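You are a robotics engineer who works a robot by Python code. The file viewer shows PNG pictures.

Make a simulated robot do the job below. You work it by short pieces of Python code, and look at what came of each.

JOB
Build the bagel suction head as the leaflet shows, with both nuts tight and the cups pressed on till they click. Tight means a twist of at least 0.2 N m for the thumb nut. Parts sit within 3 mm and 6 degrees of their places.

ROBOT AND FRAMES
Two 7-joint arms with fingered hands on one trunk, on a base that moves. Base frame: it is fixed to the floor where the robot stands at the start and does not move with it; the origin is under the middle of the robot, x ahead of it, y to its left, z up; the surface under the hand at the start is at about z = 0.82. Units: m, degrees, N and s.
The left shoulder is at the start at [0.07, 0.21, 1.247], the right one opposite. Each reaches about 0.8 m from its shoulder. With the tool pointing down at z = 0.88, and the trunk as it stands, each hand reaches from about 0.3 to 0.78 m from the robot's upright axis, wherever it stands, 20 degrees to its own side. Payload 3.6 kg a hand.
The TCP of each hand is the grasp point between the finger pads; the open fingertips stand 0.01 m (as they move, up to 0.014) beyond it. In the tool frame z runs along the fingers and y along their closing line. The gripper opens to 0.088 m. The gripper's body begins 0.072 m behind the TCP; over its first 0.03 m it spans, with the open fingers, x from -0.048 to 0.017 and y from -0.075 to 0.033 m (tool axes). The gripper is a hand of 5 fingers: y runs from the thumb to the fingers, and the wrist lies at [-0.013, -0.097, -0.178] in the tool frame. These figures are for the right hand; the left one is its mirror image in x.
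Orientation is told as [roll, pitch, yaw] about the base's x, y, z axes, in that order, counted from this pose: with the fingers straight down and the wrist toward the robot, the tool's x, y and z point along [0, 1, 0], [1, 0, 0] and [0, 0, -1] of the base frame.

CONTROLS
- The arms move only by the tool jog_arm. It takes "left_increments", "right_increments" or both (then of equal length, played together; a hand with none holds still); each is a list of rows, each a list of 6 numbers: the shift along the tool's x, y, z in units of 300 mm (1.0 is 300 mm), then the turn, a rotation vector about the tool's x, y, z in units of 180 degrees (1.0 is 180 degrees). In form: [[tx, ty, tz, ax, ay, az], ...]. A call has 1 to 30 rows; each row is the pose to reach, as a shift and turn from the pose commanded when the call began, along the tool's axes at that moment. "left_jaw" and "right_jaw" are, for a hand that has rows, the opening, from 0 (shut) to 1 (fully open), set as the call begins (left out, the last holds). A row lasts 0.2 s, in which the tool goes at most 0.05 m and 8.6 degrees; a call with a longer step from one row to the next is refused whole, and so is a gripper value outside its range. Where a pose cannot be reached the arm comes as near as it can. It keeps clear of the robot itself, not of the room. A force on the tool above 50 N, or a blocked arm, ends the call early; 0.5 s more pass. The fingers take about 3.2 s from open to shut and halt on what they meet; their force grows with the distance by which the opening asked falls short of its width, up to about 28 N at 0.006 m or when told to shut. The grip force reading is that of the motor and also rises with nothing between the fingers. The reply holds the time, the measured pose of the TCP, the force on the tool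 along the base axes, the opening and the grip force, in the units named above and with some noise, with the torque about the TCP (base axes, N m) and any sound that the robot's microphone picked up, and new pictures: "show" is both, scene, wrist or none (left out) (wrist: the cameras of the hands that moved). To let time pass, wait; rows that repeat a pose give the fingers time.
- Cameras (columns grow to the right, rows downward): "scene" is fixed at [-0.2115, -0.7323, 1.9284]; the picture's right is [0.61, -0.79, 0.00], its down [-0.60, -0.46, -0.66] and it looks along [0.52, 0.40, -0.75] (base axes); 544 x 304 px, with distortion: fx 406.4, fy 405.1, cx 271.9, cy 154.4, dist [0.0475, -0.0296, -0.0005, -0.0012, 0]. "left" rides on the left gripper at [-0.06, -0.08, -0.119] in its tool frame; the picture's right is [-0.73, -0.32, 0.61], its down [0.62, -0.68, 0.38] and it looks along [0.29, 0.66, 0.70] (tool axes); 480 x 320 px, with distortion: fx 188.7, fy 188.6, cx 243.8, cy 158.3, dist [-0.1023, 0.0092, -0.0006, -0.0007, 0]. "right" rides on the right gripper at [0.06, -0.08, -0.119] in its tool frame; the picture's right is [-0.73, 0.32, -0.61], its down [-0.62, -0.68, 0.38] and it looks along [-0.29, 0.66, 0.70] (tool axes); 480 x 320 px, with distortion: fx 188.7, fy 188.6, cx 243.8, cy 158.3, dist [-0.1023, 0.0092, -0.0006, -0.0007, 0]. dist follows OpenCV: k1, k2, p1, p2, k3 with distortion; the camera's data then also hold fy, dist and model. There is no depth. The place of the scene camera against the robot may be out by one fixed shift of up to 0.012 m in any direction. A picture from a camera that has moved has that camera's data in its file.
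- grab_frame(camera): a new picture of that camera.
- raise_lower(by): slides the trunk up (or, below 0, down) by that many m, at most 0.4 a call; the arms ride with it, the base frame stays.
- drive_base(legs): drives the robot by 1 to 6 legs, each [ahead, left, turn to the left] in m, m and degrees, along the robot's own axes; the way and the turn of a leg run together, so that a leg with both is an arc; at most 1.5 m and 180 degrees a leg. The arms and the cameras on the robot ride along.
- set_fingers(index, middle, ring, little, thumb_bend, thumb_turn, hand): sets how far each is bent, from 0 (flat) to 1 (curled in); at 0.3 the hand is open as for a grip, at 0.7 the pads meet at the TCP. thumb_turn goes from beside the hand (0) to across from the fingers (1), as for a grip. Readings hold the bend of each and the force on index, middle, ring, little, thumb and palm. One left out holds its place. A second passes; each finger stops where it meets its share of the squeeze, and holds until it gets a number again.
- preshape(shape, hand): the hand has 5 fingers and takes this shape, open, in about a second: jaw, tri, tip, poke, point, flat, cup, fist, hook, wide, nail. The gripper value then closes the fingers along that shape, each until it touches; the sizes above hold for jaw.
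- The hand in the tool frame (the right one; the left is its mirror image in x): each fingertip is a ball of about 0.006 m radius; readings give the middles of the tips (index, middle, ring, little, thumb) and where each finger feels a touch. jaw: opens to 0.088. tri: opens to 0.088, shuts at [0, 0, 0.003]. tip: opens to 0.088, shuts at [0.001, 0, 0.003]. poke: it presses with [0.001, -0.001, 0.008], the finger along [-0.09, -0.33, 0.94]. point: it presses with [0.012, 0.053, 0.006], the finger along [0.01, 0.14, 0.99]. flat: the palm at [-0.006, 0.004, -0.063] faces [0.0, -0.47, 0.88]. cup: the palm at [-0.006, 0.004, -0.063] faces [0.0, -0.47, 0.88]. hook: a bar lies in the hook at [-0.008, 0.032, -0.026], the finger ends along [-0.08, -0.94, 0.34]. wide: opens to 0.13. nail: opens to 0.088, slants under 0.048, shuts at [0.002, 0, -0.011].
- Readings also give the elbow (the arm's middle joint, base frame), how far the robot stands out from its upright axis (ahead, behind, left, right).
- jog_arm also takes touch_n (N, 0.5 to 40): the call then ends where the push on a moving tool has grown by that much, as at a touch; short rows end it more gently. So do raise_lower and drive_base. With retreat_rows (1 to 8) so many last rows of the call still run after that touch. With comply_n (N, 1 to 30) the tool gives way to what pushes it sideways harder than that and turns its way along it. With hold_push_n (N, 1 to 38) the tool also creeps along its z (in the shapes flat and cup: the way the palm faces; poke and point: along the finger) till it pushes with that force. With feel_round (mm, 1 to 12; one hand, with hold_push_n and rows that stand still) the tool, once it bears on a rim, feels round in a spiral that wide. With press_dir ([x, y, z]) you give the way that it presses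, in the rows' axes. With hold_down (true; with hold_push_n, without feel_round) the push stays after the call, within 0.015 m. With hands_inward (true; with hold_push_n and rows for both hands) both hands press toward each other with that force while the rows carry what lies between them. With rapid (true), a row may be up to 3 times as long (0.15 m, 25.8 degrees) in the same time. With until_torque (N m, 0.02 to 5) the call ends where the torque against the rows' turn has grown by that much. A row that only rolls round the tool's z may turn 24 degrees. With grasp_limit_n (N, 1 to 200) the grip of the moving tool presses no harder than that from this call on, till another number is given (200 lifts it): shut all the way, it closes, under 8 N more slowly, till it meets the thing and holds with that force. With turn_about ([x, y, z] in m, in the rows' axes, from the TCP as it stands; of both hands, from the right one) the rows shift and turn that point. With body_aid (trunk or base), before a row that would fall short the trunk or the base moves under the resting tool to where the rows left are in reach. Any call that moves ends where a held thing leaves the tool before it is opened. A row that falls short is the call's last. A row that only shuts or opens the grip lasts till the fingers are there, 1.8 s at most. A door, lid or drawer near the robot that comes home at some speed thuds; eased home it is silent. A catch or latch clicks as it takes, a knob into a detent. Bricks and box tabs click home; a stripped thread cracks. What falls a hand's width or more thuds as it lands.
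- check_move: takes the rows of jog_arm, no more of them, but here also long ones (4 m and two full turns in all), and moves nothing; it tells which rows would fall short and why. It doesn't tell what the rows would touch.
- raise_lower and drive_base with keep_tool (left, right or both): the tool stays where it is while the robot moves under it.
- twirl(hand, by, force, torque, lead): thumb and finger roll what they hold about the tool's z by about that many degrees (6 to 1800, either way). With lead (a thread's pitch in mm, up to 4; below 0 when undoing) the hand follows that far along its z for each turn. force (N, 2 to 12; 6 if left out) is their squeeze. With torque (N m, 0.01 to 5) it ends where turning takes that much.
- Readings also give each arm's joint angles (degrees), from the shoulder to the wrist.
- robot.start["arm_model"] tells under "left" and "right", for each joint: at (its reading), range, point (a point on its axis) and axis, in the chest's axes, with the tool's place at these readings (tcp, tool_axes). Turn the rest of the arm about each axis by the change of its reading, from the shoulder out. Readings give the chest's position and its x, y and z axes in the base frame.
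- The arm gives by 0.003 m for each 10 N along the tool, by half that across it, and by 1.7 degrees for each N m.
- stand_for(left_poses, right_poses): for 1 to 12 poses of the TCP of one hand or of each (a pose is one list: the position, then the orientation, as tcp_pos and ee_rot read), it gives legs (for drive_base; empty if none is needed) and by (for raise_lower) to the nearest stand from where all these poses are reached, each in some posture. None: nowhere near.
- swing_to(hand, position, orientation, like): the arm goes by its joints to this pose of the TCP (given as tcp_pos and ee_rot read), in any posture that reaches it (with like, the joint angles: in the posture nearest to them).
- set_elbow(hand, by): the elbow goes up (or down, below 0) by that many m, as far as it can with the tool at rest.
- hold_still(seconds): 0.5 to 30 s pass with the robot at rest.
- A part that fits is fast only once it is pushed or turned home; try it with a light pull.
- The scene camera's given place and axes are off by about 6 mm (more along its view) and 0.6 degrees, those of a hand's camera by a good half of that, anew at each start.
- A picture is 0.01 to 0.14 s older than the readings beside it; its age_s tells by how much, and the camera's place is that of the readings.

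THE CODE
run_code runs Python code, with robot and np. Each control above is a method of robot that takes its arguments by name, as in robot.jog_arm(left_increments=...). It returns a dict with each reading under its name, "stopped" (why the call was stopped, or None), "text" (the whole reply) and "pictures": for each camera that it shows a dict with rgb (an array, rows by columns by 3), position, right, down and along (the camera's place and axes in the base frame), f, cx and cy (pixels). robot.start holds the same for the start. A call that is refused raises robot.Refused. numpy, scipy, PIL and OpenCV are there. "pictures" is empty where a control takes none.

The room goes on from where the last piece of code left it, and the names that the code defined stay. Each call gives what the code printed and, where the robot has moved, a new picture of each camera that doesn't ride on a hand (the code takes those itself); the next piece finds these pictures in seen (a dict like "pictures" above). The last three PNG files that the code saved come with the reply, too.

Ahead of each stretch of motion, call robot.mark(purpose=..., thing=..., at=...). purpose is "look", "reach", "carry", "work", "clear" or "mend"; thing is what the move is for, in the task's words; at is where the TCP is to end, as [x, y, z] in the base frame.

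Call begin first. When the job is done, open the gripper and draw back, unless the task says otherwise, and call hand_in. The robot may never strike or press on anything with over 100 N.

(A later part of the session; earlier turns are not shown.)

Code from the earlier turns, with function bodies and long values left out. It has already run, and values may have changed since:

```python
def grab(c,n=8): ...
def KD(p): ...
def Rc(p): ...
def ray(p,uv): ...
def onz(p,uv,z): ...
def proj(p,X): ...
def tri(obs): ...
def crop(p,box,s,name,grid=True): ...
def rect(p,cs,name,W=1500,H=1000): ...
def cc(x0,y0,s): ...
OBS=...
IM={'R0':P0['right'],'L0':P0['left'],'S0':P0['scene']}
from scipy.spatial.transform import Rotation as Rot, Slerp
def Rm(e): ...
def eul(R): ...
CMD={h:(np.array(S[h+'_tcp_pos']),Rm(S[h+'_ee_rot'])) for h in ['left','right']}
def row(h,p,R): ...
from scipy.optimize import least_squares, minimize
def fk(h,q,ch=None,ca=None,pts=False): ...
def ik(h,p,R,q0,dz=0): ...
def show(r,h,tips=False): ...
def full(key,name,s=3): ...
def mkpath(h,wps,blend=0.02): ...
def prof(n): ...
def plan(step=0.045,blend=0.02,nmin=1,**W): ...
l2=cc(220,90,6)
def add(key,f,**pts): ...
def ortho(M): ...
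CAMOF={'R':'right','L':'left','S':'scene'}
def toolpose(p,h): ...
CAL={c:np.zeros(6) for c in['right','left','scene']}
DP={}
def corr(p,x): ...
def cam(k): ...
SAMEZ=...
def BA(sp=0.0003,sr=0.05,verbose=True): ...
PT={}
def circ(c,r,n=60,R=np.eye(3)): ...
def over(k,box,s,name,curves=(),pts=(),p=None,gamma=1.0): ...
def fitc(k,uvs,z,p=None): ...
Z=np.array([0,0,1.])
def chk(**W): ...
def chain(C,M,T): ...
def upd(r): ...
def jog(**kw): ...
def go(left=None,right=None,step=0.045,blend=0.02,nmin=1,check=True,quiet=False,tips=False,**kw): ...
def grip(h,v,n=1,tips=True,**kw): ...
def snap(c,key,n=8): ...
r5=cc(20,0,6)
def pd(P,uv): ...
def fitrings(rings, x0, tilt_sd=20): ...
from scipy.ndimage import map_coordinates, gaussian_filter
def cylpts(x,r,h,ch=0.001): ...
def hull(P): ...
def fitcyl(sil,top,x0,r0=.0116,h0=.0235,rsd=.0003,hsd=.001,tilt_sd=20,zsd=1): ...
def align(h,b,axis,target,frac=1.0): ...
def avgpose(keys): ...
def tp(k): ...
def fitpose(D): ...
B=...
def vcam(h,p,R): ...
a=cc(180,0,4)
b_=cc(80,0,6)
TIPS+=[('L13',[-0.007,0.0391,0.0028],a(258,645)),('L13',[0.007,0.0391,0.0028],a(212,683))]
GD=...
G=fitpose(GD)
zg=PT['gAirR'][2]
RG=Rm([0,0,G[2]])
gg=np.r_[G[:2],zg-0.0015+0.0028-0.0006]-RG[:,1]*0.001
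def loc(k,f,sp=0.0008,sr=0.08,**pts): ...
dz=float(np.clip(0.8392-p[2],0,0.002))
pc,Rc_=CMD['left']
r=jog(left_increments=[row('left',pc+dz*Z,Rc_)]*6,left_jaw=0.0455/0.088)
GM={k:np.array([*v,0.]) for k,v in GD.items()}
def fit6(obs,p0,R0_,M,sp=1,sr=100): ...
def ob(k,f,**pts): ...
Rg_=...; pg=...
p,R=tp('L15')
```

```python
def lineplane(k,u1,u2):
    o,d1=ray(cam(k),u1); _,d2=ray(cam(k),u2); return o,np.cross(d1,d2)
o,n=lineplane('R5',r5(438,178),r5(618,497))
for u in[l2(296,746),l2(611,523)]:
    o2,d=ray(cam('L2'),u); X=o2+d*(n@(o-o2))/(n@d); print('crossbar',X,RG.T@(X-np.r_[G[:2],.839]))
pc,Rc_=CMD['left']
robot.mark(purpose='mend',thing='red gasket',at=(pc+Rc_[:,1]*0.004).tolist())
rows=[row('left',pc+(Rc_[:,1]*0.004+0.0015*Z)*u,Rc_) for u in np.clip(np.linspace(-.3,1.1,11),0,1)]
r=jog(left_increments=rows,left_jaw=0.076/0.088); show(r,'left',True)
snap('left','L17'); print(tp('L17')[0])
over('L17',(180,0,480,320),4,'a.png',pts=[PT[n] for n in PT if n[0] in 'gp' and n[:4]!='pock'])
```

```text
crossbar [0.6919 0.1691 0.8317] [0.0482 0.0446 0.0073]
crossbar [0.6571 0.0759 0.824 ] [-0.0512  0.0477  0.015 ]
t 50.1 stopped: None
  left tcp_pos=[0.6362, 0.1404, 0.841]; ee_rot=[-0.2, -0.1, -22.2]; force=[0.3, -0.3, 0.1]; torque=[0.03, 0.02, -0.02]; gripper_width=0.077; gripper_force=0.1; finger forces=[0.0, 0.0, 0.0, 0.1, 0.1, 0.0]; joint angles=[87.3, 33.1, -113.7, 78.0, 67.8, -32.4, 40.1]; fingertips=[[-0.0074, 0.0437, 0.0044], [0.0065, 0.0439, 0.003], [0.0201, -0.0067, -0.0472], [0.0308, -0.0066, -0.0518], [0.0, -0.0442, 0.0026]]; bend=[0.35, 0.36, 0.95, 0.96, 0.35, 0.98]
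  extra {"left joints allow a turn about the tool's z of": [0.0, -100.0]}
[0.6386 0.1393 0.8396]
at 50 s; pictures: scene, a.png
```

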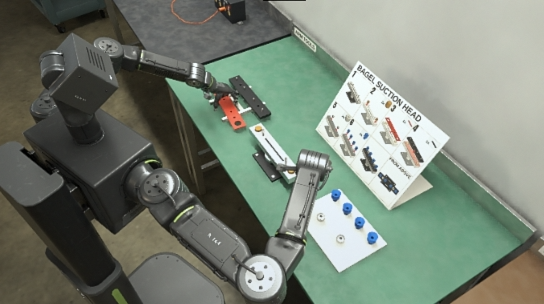

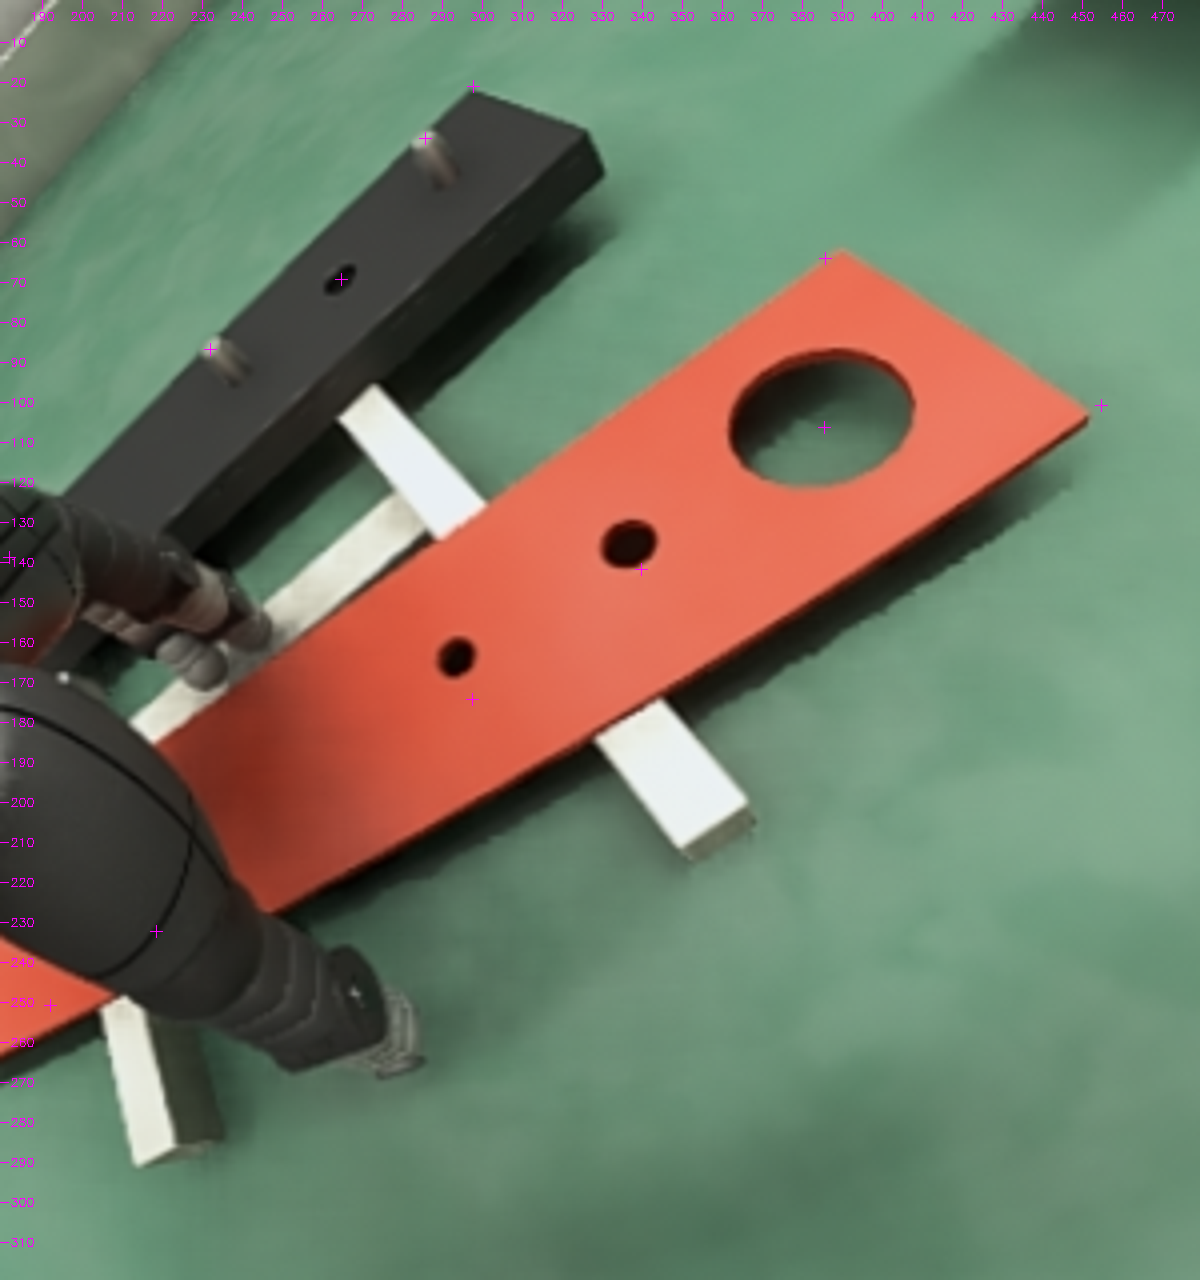

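```python
add('L14',a,gAirR=(449,675),gStudR=(614,546),gBigR=(791,405),gFR=(793,240),gNR=(1060,378),pStudR=(327,269),pFR=(457,81),pNR=(572,119),rail1=(726,780),rail2=(660,826),rail3=(121,1150),pNip4=(410,129),pNip3=(201,337))
add('L13',a,pNR=(592,191),rail1=(730,801),rail2=(673,840),rail3=(189,1128))
add('L2',l2,pNR=(772,161),rail1=(897,797),rail2=(846,830),rail3=(384,1098))
add('R5',r5,rail1=(183,641),rail2=(159,581),pNR=(1011,738))
add('L17',a,pStudR=(340,279),pFR=(471,89),pNR=(586,130),rail1=(750,802),rail2=(681,849),rail3=(136,1166))
SAMEZ.append(['rail1','rail2','rail3']); SAMEZ[8].append('pNR')
BA(0.0007,0.08,False)
print([PT[n] for n in['rail1','gAirR','pNR','pNip3']])
pg,Rg_=fit6(ob('L17',a,gAirR=(457,657),gStudR=(629,543),gBigR=(819,418),gFR=(838,247),gNR=(1091,413)),np.r_[G[:2],.839],RG,GM)
o=ob('L17',a,gAirR=(457,657),gStudR=(629,543),gBigR=(819,418),gFR=(838,247),gNR=(1091,413))
s=least_squares(lambda x:np.concatenate([proj(cam(k),np.r_[x[:2],PT['gAirR'][2]]+Rm([0,0,x[2]])@GM[n])[0]-uv for k,n,uv in o]),G,x_scale=[.001,.001,1]); G2=s.x; print(G2,s.fun.round(1))
p,R=tp('L17'); print(p,eul(R),R.T@(np.r_[G2[:2],PT['gAirR'][2]]-p))
print(chk(left=[(np.r_[G2[:2],.8405],Rm([0,0,G2[2]]))]))
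```

```text
right [4.0096 1.6898 0.8627] [ 0.1718 -0.0435  0.0123] sd [0.4735 0.4272 0.9454]
left [-2.6458 -3.4747  7.3486] [-0.0276 -0.0684  0.0534] sd [0.4992 0.4624 1.1887]
scene [ 0.8195  1.7179 -4.2009] [-0.2359  0.239   0.02  ] sd [4.816  4.586  2.7997]
rms 0.4654664736852198
[array([0.5714, 0.0971, 0.8352]), array([0.6176, 0.1042, 0.8388]), array([ 0.6604, -0.0155,  0.8489]), array([0.7191, 0.0627, 0.8609])]
pose [0.6408 0.1356 0.8406] rel [-0.88  0.68  4.99] res [-0.1  0.3  0.2  0.1 -0.2 -0.7  0.4  0.2 -0.2  0.2] sd [0.8 0.4 1.5] [0.6 0.9 0.4]
[  0.6417   0.1351 -27.6263] [ 0.3  0.1  0.2  0.2 -0.4 -0.6  0.6  0.5 -0.4 -0. ]
[0.6365 0.14   0.8405] [ -0.1666   0.0396 -22.3049] [-0.0026  0.0067  0.0017]
every row is in reach
at 50 s; pictures: scene
```

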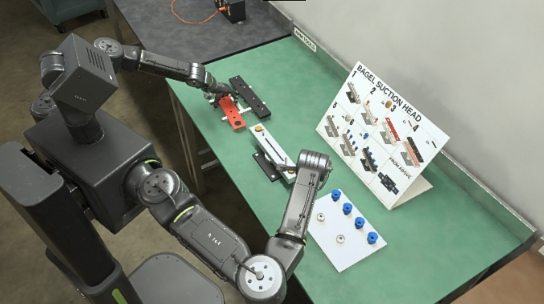

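```python
pc,Rc_=CMD['left']; RG=Rm([0,0,G2[2]])
d=np.r_[G2[:2],0.8405]-p
robot.mark(purpose='mend',thing='red gasket',at=(pc+d).tolist())
r=go(left=[(pc+d,RG)],nmin=5,left_jaw=0.058/0.088,tips=True)
r=grip('left',0.046/0.088,grasp_limit_n=5)
snap('left','L18'); print(tp('L18')[0])
def outline(p,R,z=0):
    return np.vstack([np.linspace(u,v,20) for u,v in zip(*(lambda c:(c,np.roll(c,-1,0)))(np.array([[-.135,-.025,z],[-.135,.025,z],[.135,.025,z],[.135,-.025,z]])))])@R.T+p
over('L18',(130,0,480,320),4,'a.png',[outline(np.r_[G2[:2],.8388],RG)],pts=[PT[n] for n in ['rail1','rail2','rail3','pStudR','pFR','pNR']])
```

```text
t 51.6 stopped: None
  left tcp_pos=[0.642, 0.1357, 0.8403]; ee_rot=[-0.2, -0.1, -27.3]; force=[0.4, -0.6, -0.8]; torque=[-0.02, -0.01, -0.01]; gripper_width=0.0579; gripper_force=0.1; finger forces=[0.0, 0.0, 0.0, 0.0, 0.1, 0.0]; joint angles=[86.6, 32.1, -113.0, 74.6, 76.1, -30.2, 27.7]; fingertips=[[-0.0069, 0.0349, 0.0026], [0.0072, 0.0356, 0.0034], [0.0212, -0.0065, -0.0464], [0.0308, -0.0066, -0.0518], [-0.0012, -0.0363, 0.0028]]; bend=[0.44, 0.44, 0.95, 0.96, 0.44, 0.99]
  extra {"left joints allow a turn about the tool's z of": [0.0, -110.0]}
  cmd [0.642  0.1357 0.8401] [  0.     0.   -27.63]
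t 52.8 stopped: None
  left tcp_pos=[0.6421, 0.1357, 0.8402]; ee_rot=[-0.2, -0.1, -27.3]; force=[-0.2, 0.2, 0.1]; torque=[0.0, -0.03, 0.0]; gripper_width=0.0457; gripper_force=3.0; finger forces=[2.3, 2.3, 0.0, 0.0, 4.4, 0.1]; joint angles=[86.6, 32.1, -113.1, 74.6, 76.1, -30.2, 27.7]; fingertips=[[-0.0072, 0.0296, 0.0037], [0.0073, 0.0283, 0.0029], [0.0206, -0.0055, -0.0506], [0.0298, -0.0078, -0.0561], [0.0003, -0.0301, 0.0016]]; bend=[0.49, 0.49, 0.98, 0.99, 0.49, 1.0]
  extra {'left_mean force': [-0.11, 0.21, 0.3], 'left_touch': [[-0.0066, 0.0244, 0.0023], [0.0069, 0.0251, 0.003], None, None, [-0.0006, -0.0247, 0.0022]], 'right_mean force': [0.02, 0.18, -0.08], "left joints allow a turn about the tool's z of": [0.0, -110.0]}
[0.6417 0.1361 0.8388]
at 53 s; pictures: scene, a.png
```

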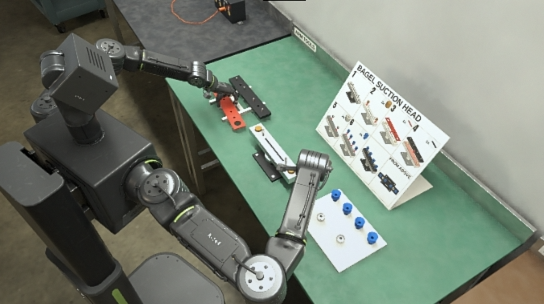

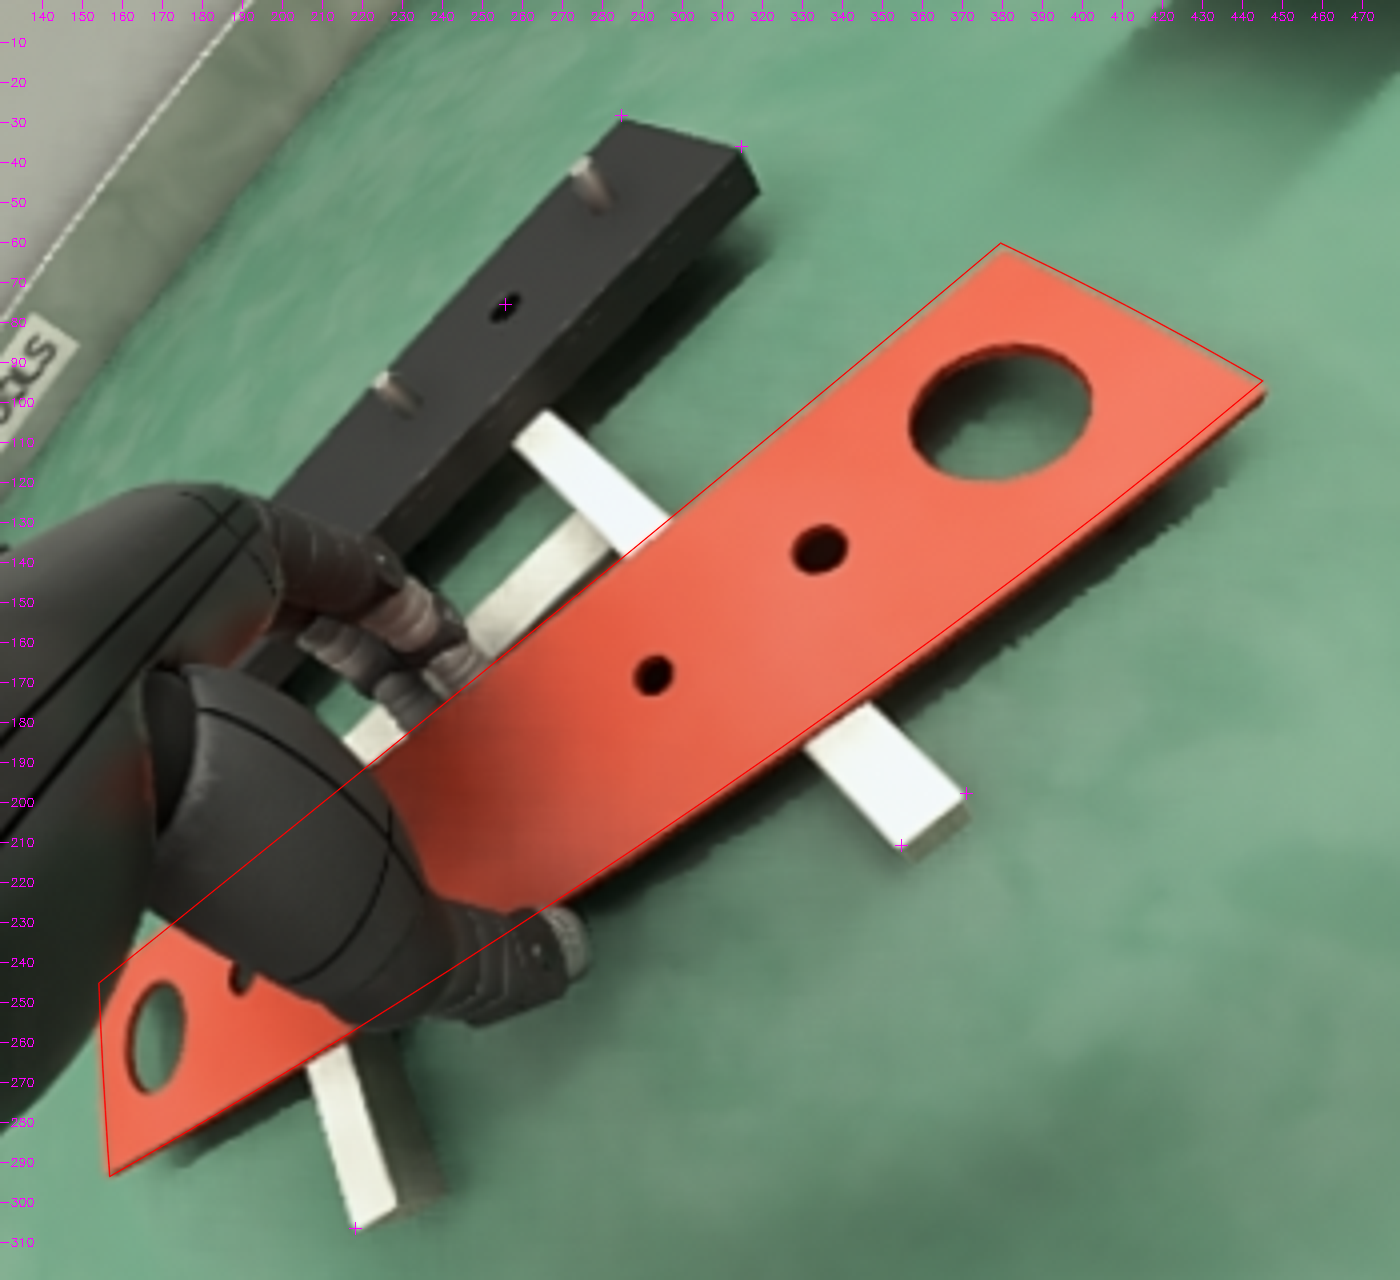

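```python
BD=dict(pockL=(.11,0),pockR=(-.11,0),studLb=(.075,0),studRb=(-.075,0),bodyNL=(.135,-.025),bodyFL=(.135,.025),bodyNR=(-.135,-.025),bodyFR=(-.135,.025),slotL=(.06,0),slotR=(-.06,0))
B=fitpose(BD); RB=Rm([0,0,B[2]]); zb=PT['pockL'][2]; print(zb)
robot.mark(purpose='carry',thing='red gasket onto the studs',at=[B[0],B[1],zb+.005])
pc,Rc_=CMD['left']
r=go(left=[(pc+.02*Z,Rc_)],step=0.008,tips=True)
snap('left','L19'); crop(IM['L19'],(130,0,480,320),4,'a.png')
```

```text
[  0.527   -0.1834 -22.2508] [ 0.2 -0.5  0.6 -0.2 -0.3 -0.1 -0.3  0.5 -0.1  0.  -0.1 -0.3  0.   0.3 -0.   0.1 -0.   0.3 -0.  -0.2]
0.8959182583497681
t 54.5 stopped: None
  left tcp_pos=[0.6427, 0.1361, 0.8595]; ee_rot=[-0.2, 0.0, -27.3]; force=[-0.3, 0.3, 0.0]; torque=[-0.03, 0.0, 0.0]; gripper_width=0.047; gripper_force=3.3; finger forces=[1.3, 1.3, 0.0, 0.0, 2.6, 0.1]; joint angles=[89.7, 32.8, -114.0, 76.6, 77.9, -31.5, 27.8]; fingertips=[[-0.0072, 0.0296, 0.0037], [0.0073, 0.0283, 0.0029], [0.0207, -0.0052, -0.051], [0.0318, -0.0052, -0.0554], [0.0001, -0.0299, 0.0033]]; bend=[0.48, 0.49, 0.99, 1.0, 0.49, 1.0]
  extra {'left_touch': [[-0.0071, 0.0245, 0.004], [0.0074, 0.025, 0.0031], None, None, [-0.0001, -0.0248, 0.0033]], "left joints allow a turn about the tool's z of": [0.0, -110.0]}
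  cmd [0.642  0.1357 0.8601] [  0.     0.   -27.63]
at 54 s; pictures: scene, a.png
```

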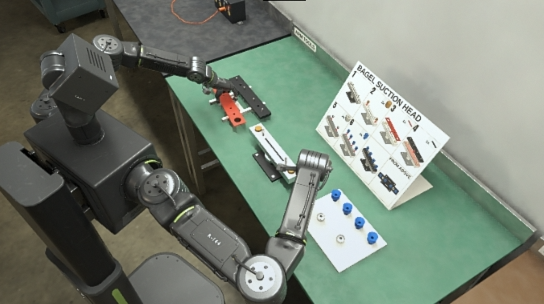

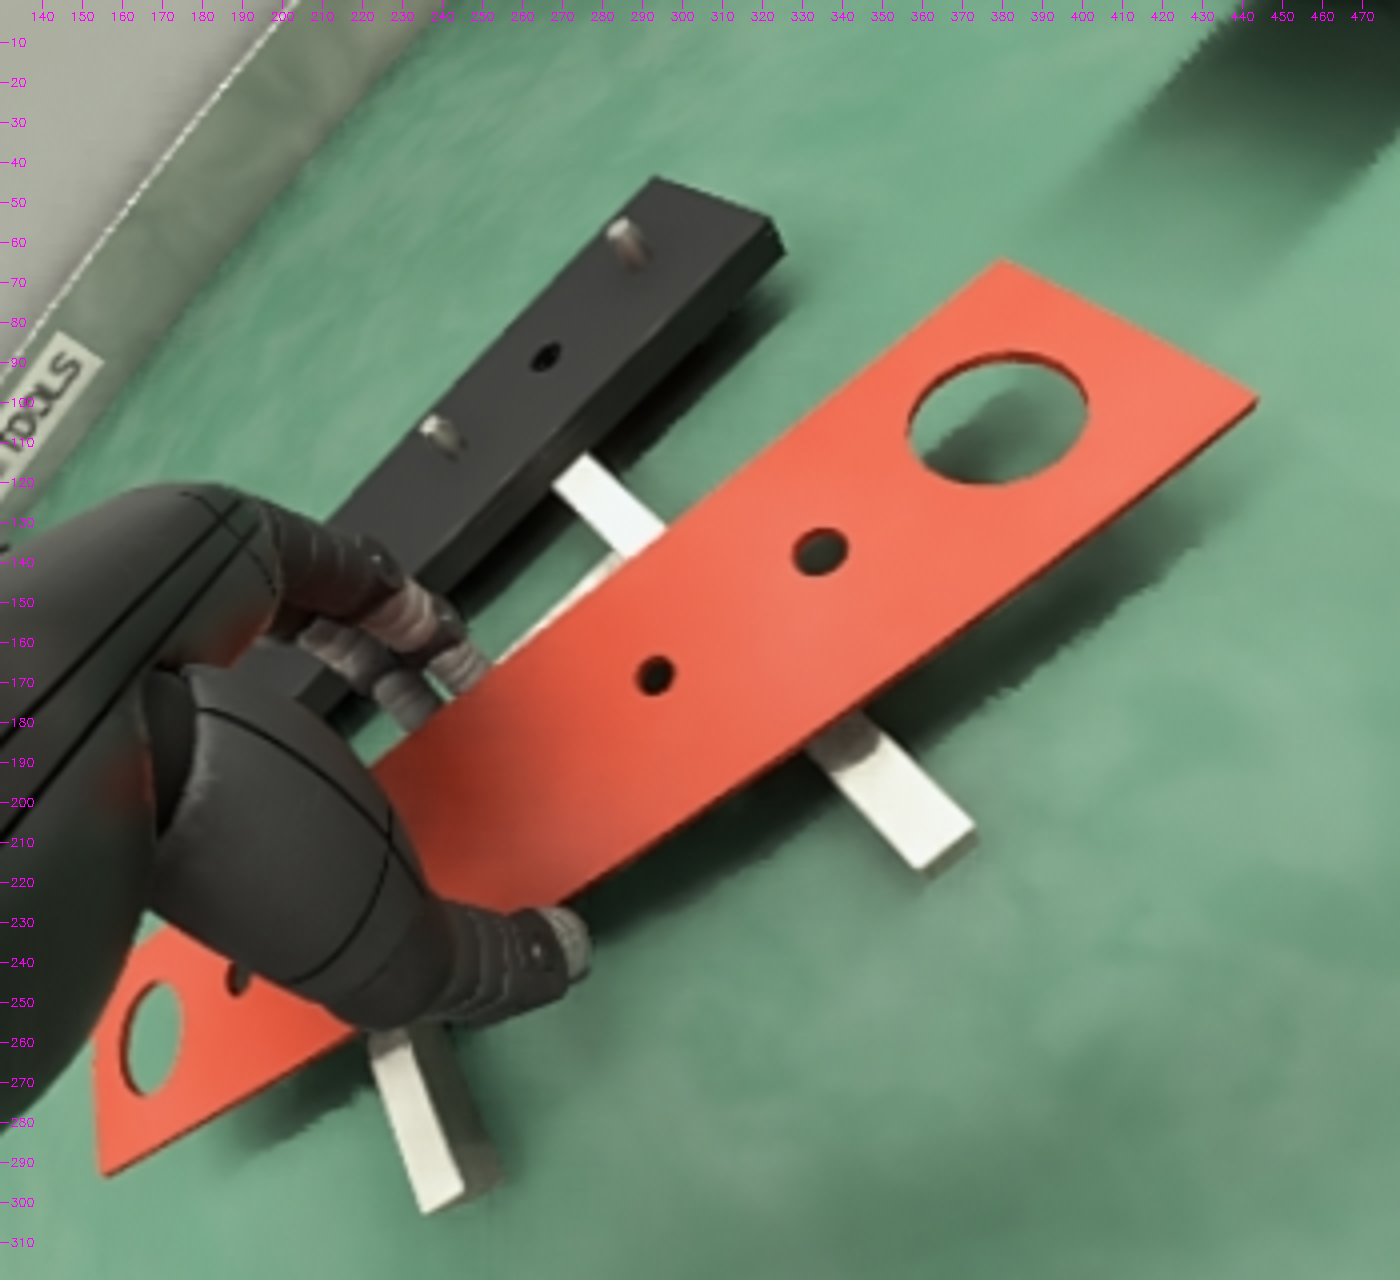

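```python
a13=cc(130,0,4)
p,R=tp('L19')
pg,Rg_=fit6(ob('L19',a13,gAirR=(655,675),gStudR=(820,551),gBigR=(995,418),gFR=(1001,256),gNR=(1261,397),gNL=(102,1176),gBigL=(151,1038)),p+R@[0,0,.0015],R,GM)
tg=R.T@(pg-p); Rtg=R.T@Rg_; print(tg,Rot.from_matrix(Rtg).as_rotvec(degrees=True))
pc,Rc_=CMD['left']; T=np.r_[B[:2],0.939]
r=go(left=[(np.r_[pc[:2],0.955],Rm([0,0,-26])),(np.r_[T[:2],0.955],RB),(T,RB)],step=0.032,blend=0.03,tips=True)
snap('left','L20');snap('right','R20')
over('L20',(130,0,480,320),4,'a.png',pts=[PT[n] for n in PT if n[0] in 'bs'])
over('R20',(110,0,230,150),8,'b.png',pts=[PT[n] for n in PT if n[0] in 'bs'])
print(tp('L20')[0],eul(tp('L20')[1]))
```

```text
pose [0.6422 0.1354 0.858 ] rel [-0.13  0.76  5.57] res [ 0.   0.2 -0.   0.2 -0.  -0.4  0.2  0.  -0.2  0.  -0.   0.3 -0.  -0.4] sd [0.1 0.2 0.2] [0.2 0.5 0.1]
[-0.0002  0.0002  0.0004] [-0.0641  1.032   0.516 ]
t 58.4 stopped: None
  left tcp_pos=[0.5287, -0.1828, 0.939]; ee_rot=[0.0, -0.4, -22.4]; force=[-1.1, 0.3, -1.0]; torque=[0.01, -0.02, 0.0]; gripper_width=0.0469; gripper_force=3.2; finger forces=[1.3, 1.6, 0.0, 0.0, 2.9, 0.1]; joint angles=[91.5, -6.3, -100.9, 76.4, 58.1, -63.5, 71.7]; fingertips=[[-0.0072, 0.0296, 0.0037], [0.007, 0.0287, 0.0043], [0.0207, -0.0052, -0.051], [0.0318, -0.0052, -0.0554], [0.0001, -0.0299, 0.0033]]; bend=[0.48, 0.49, 0.99, 1.0, 0.48, 1.0]
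  extra {'left_touch': [[-0.0069, 0.0254, 0.0038], [0.0069, 0.0254, 0.0039], None, None, [-0.0001, -0.0251, 0.0036]], "left joints allow a turn about the tool's z of": [90.0, -40.0]}
  cmd [ 0.527  -0.1834  0.939 ] [  0.     0.   -22.25]
[ 0.5289 -0.1833  0.9397] [ -0.0927  -0.3534 -22.3372]
at 58 s; pictures: scene, a.png, b.png
```

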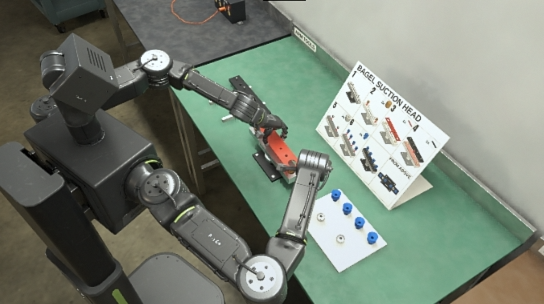

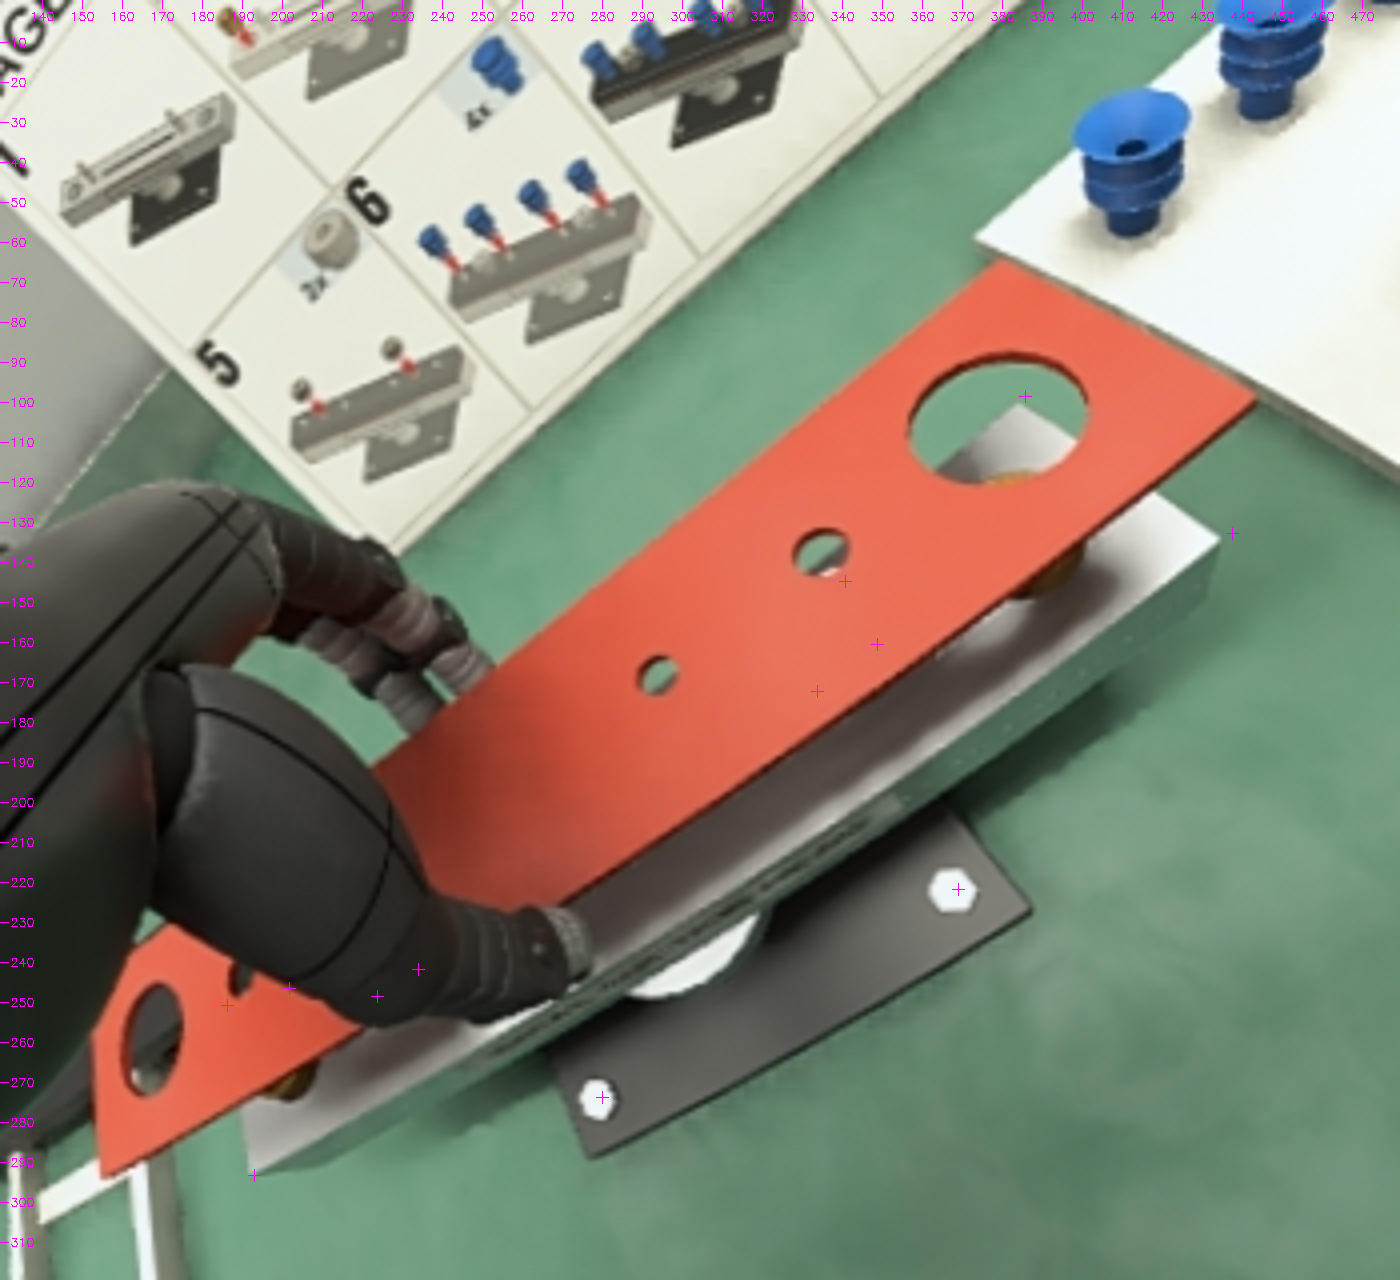

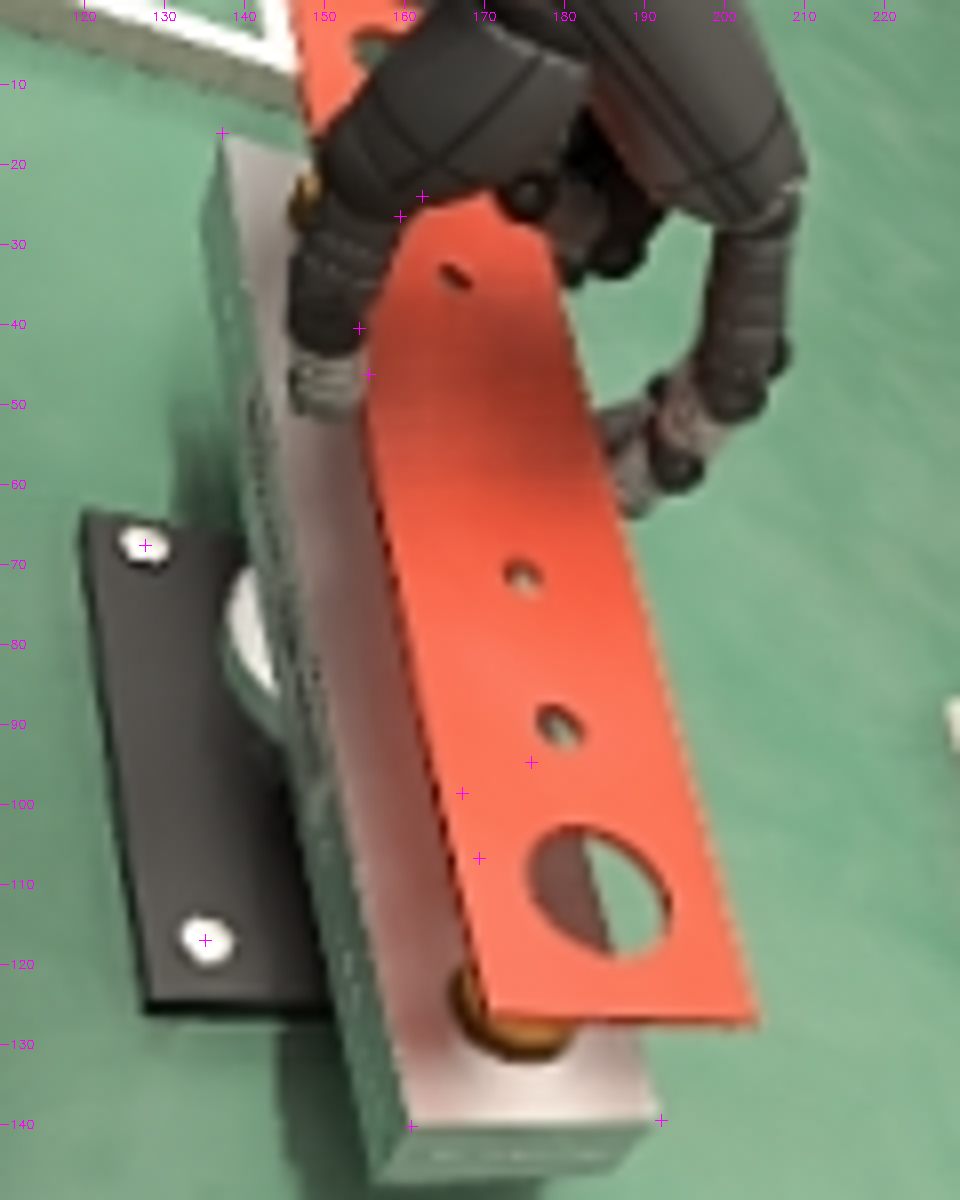

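```python
r20=cc(110,0,8)
add('L20',a13,boltL=(597,1099),boltR=(952,890),bodyNR=(1221,539),bodyFR=(1020,402),bodyNL=(251,1175),matFL=(973,236),cup1=(1132,126))
add('R20',r20,boltL=(145,544),boltR=(207,940),bodyNR=(413,1123),bodyFR=(660,1121),bodyNL=(224,137))
avgpose(['R13','R20'])
BA(0.0008,0.08,False)
B=fitpose(BD); RB=Rm([0,0,B[2]]); zb=PT['pockL'][2]; print(zb)
p,R=tp('L20'); print(p,eul(R))
oL=ob('L20',a13,gAirR=(657,675),gStudR=(821,552),gBigR=(996,419),gFR=(1002,257),gNR=(1261,398),gNL=(103,1178),gBigL=(152,1039))
oR=ob('R20',r20,gAirL=(456,276),gAirR=(523,577),gStudR=(560,727),gBigR=(599,892),gFR=(761,1021),gNR=(494,1011))
fit6(oL,p,R,GM); fit6(oR,p,R,GM)
pg,Rg_=fit6(oL+oR,p,R,GM)
Bc=np.r_[B[:2],zb]
for n in['gStudL','gStudR']: print(n,RB.T@(pg+Rg_@GM[n]-Bc))
for n in['bodyNR','bodyFR','bodyNL','boltL','boltR']: print(n,[(k,(proj(cam(k),PT[n])[0]-uv).round(1)) for k,uv in OBS[n] if k in('L20','R20')])
```

```text
pose sd [0.0001 0.     0.0001]
right [4.0012 1.6533 0.7483] [ 0.1933 -0.0433  0.0079] sd [0.4757 0.4234 0.9873]
left [-2.5305 -3.5535  7.1763] [-0.0397 -0.0834  0.0354] sd [0.486  0.4515 1.1915]
scene [ 1.135   1.7016 -3.6304] [-0.232   0.2228  0.0201] sd [4.7433 4.5621 2.7393]
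rms 0.45724443216340777
[  0.5271  -0.1832 -22.2422] [ 0.2 -0.4  0.6 -0.2 -0.2 -0.1 -0.3  0.5 -0.1  0.1 -0.  -0.2 -0.3  0.1  0.2  0.   0.   0.3 -0.  -0.2]
0.8959546513770689
[ 0.5282 -0.1842  0.9398] [ -0.1363  -0.3437 -22.3371]
pose [ 0.5279 -0.1846  0.9393] rel [-0.53  0.99  0.48] res [-0.   0.4  0.1  0.1 -0.  -0.5  0.1  0.1 -0.2  0.1  0.   0.2 -0.  -0.3] sd [0.1 0.2 0.2] [0.2 0.6 0.1]
pose [ 0.5283 -0.1841  0.9395] rel [ 0.67  1.66 -0.09] res [-0.2  0.1  0.1 -0.2  0.1 -0.   0.3 -0.1 -0.3  0.  -0.1  0.2] sd [1.6 1.3 1.6] [0.7 1.5 0.4]
pose [ 0.5279 -0.1846  0.9393] rel [-0.51  1.03  0.43] res [-0.   0.3  0.1 -0.  -0.1 -0.6 -0.   0.  -0.3 -0.1 -0.1  0.2 -0.1 -0.3 -0.1  0.8  0.  -0.  -0.1 -0.   0.  -0.2 -0.3 -0.1 -0.8  0.1] sd [0.1 0.1 0.2] [0.2 0.5 0.1]
gStudL [ 0.074   0.0019 -0.0447]
gStudR [-0.076   0.0008 -0.042 ]
bodyNR [('L20', array([ 0.2, -0. ])), ('R20', array([-0.1,  0.2]))]
bodyFR [('L20', array([-0.1, -0.2])), ('R20', array([ 0.1, -0.1]))]
bodyNL [('L20', array([ 0.1, -0. ])), ('R20', array([-0. , -0.3]))]
boltL [('L20', array([ 0.1, -0.1])), ('R20', array([0.1, 0.2]))]
boltR [('L20', array([-0. ,  0.2])), ('R20', array([-0., -0.]))]
at 58 s; pictures: none, as the robot has not moved
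```

```python
def gray(k): 
    a=IM[k]['rgb'].astype(np.float32); return a
def track(k0,uv0,k1,uv1,w=6,search=4):
    A=gray(k0);Bm=gray(k1); g=np.mgrid[-w:w+1,-w:w+1].astype(float)
    wt=np.exp(-(g**2).sum(0)/(2*(w*.6)**2))
    def patch(I,uv):
        q=np.stack([map_coordinates(I[...,c],[g[0]+uv[1],g[1]+uv[0]],order=1,mode='nearest') for c in range(3)])
        q=(q-(q*wt).sum((1,2),keepdims=True)/wt.sum())*np.sqrt(wt); return (q/np.linalg.norm(q)).ravel()
    T=patch(A,uv0); uv1=np.array(uv1,float)
    best=max(((patch(Bm,uv1+[i,j])@T,i,j) for i in range(-search,search+1) for j in range(-search,search+1)))
    s=minimize(lambda u:-patch(Bm,u)@T,uv1+best[1:],method='Nelder-Mead',options=dict(xatol=.02,initial_simplex=uv1+best[1:]+np.array([[0,0],[.5,0],[0,.5]])))
    return s.x,-s.fun
idf=lambda u,v:(u,v)
def autoloc(k,ref,names,**kw):
    pts={}
    for n in names:
        u0=proj(cam(ref),PT[n])[0]; u,q=track(ref,u0,k,proj(cam(k),PT[n])[0],w=8 if n.startswith('bolt') else 6)
        if q>0.9: pts[n]=u
        else: print('  lost',n,round(q,2))
    return loc(k,idf,**pts,**kw)
def retrack(obs,k,guess=None):
    out=[]
    for k0,n,uv in obs:
        u,q=track(k0,uv,k,uv if guess is None else guess(n),w=26 if 'BigR' in n and k[0]=='L' else 14 if 'Big' in n else 7)
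        if q>0.85: out.append((k,n,u))
        else: print('  lost',n,round(q,2))
    return out
def goal(h,pg,Rg_,pT,RT):
    dR=RT@Rg_.T; p,R=CMD[h]; return np.array(pT)+dR@(p-pg),dR@R
pT,RT=goal('left',pg,Rg_,Bc+0.0365*Z,RB)
r=go(left=[(pT+.003*Z,RT),(pT,RT)],step=0.003,blend=0.001,touch_n=3)
snap('left','L21');snap('right','R21'); avgpose(['R13','R20','R21'])
autoloc('L21','L20',['boltL','boltR','bodyNR','bodyNL','matFL','cup1']); autoloc('R21','R20',['boltL','boltR','bodyNR','bodyFR','bodyNL'])
sts=[circ(Bc+RB@[s,0,0]+.031*Z,.0035) for s in(-.075,.075)]
over('L21',(130,0,480,320),4,'a.png',sts+[outline(Bc+.0365*Z,RB)])
over('R21',(110,0,230,150),8,'b.png',sts+[outline(Bc+.0365*Z,RB)])
over('L21',(280,115,360,180),12,'c.png',sts+[circ(Bc+RB@[-.075,0,0]+.0365*Z,.0047)])
```

```text
t 60.0 stopped: None
  left tcp_pos=[0.5282, -0.1808, 0.9322]; ee_rot=[-0.9, 0.3, -21.9]; force=[0.1, 0.3, -0.4]; torque=[-0.02, 0.01, 0.03]; gripper_width=0.0469; gripper_force=2.8; finger forces=[1.3, 1.6, 0.0, 0.0, 2.7, 0.0]; joint angles=[85.2, -5.1, -94.5, 76.3, 52.6, -67.5, 68.6]
  extra {'left_touch': [[-0.0073, 0.0255, 0.0041], [0.0078, 0.0249, 0.0042], None, None, [-0.0006, -0.0252, 0.0028]], "left joints allow a turn about the tool's z of": [90.0, -40.0]}
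  cmd [ 0.5261 -0.182   0.9321] [ -1.03   0.51 -21.83]
pose sd [0.     0.0001 0.0001]
  lost bodyNL 0.87
loc L21 [ 0.5277 -0.1823  0.9325] [ -1.     0.33 -21.9 ] res [-0.1  0.2 -0.  -0.   0.1  0.1 -0.  -0.1  0.1 -0.2]
  lost bodyNL 0.84
loc R21 [ 0.4111 -0.4022  1.0219] [ 0.12 -0.01 20.2 ] res [-0.1 -0.  -0.   0.1 -0.  -0.1  0.1  0.1]
at 60 s; pictures: scene, a.png, b.png, c.png
```

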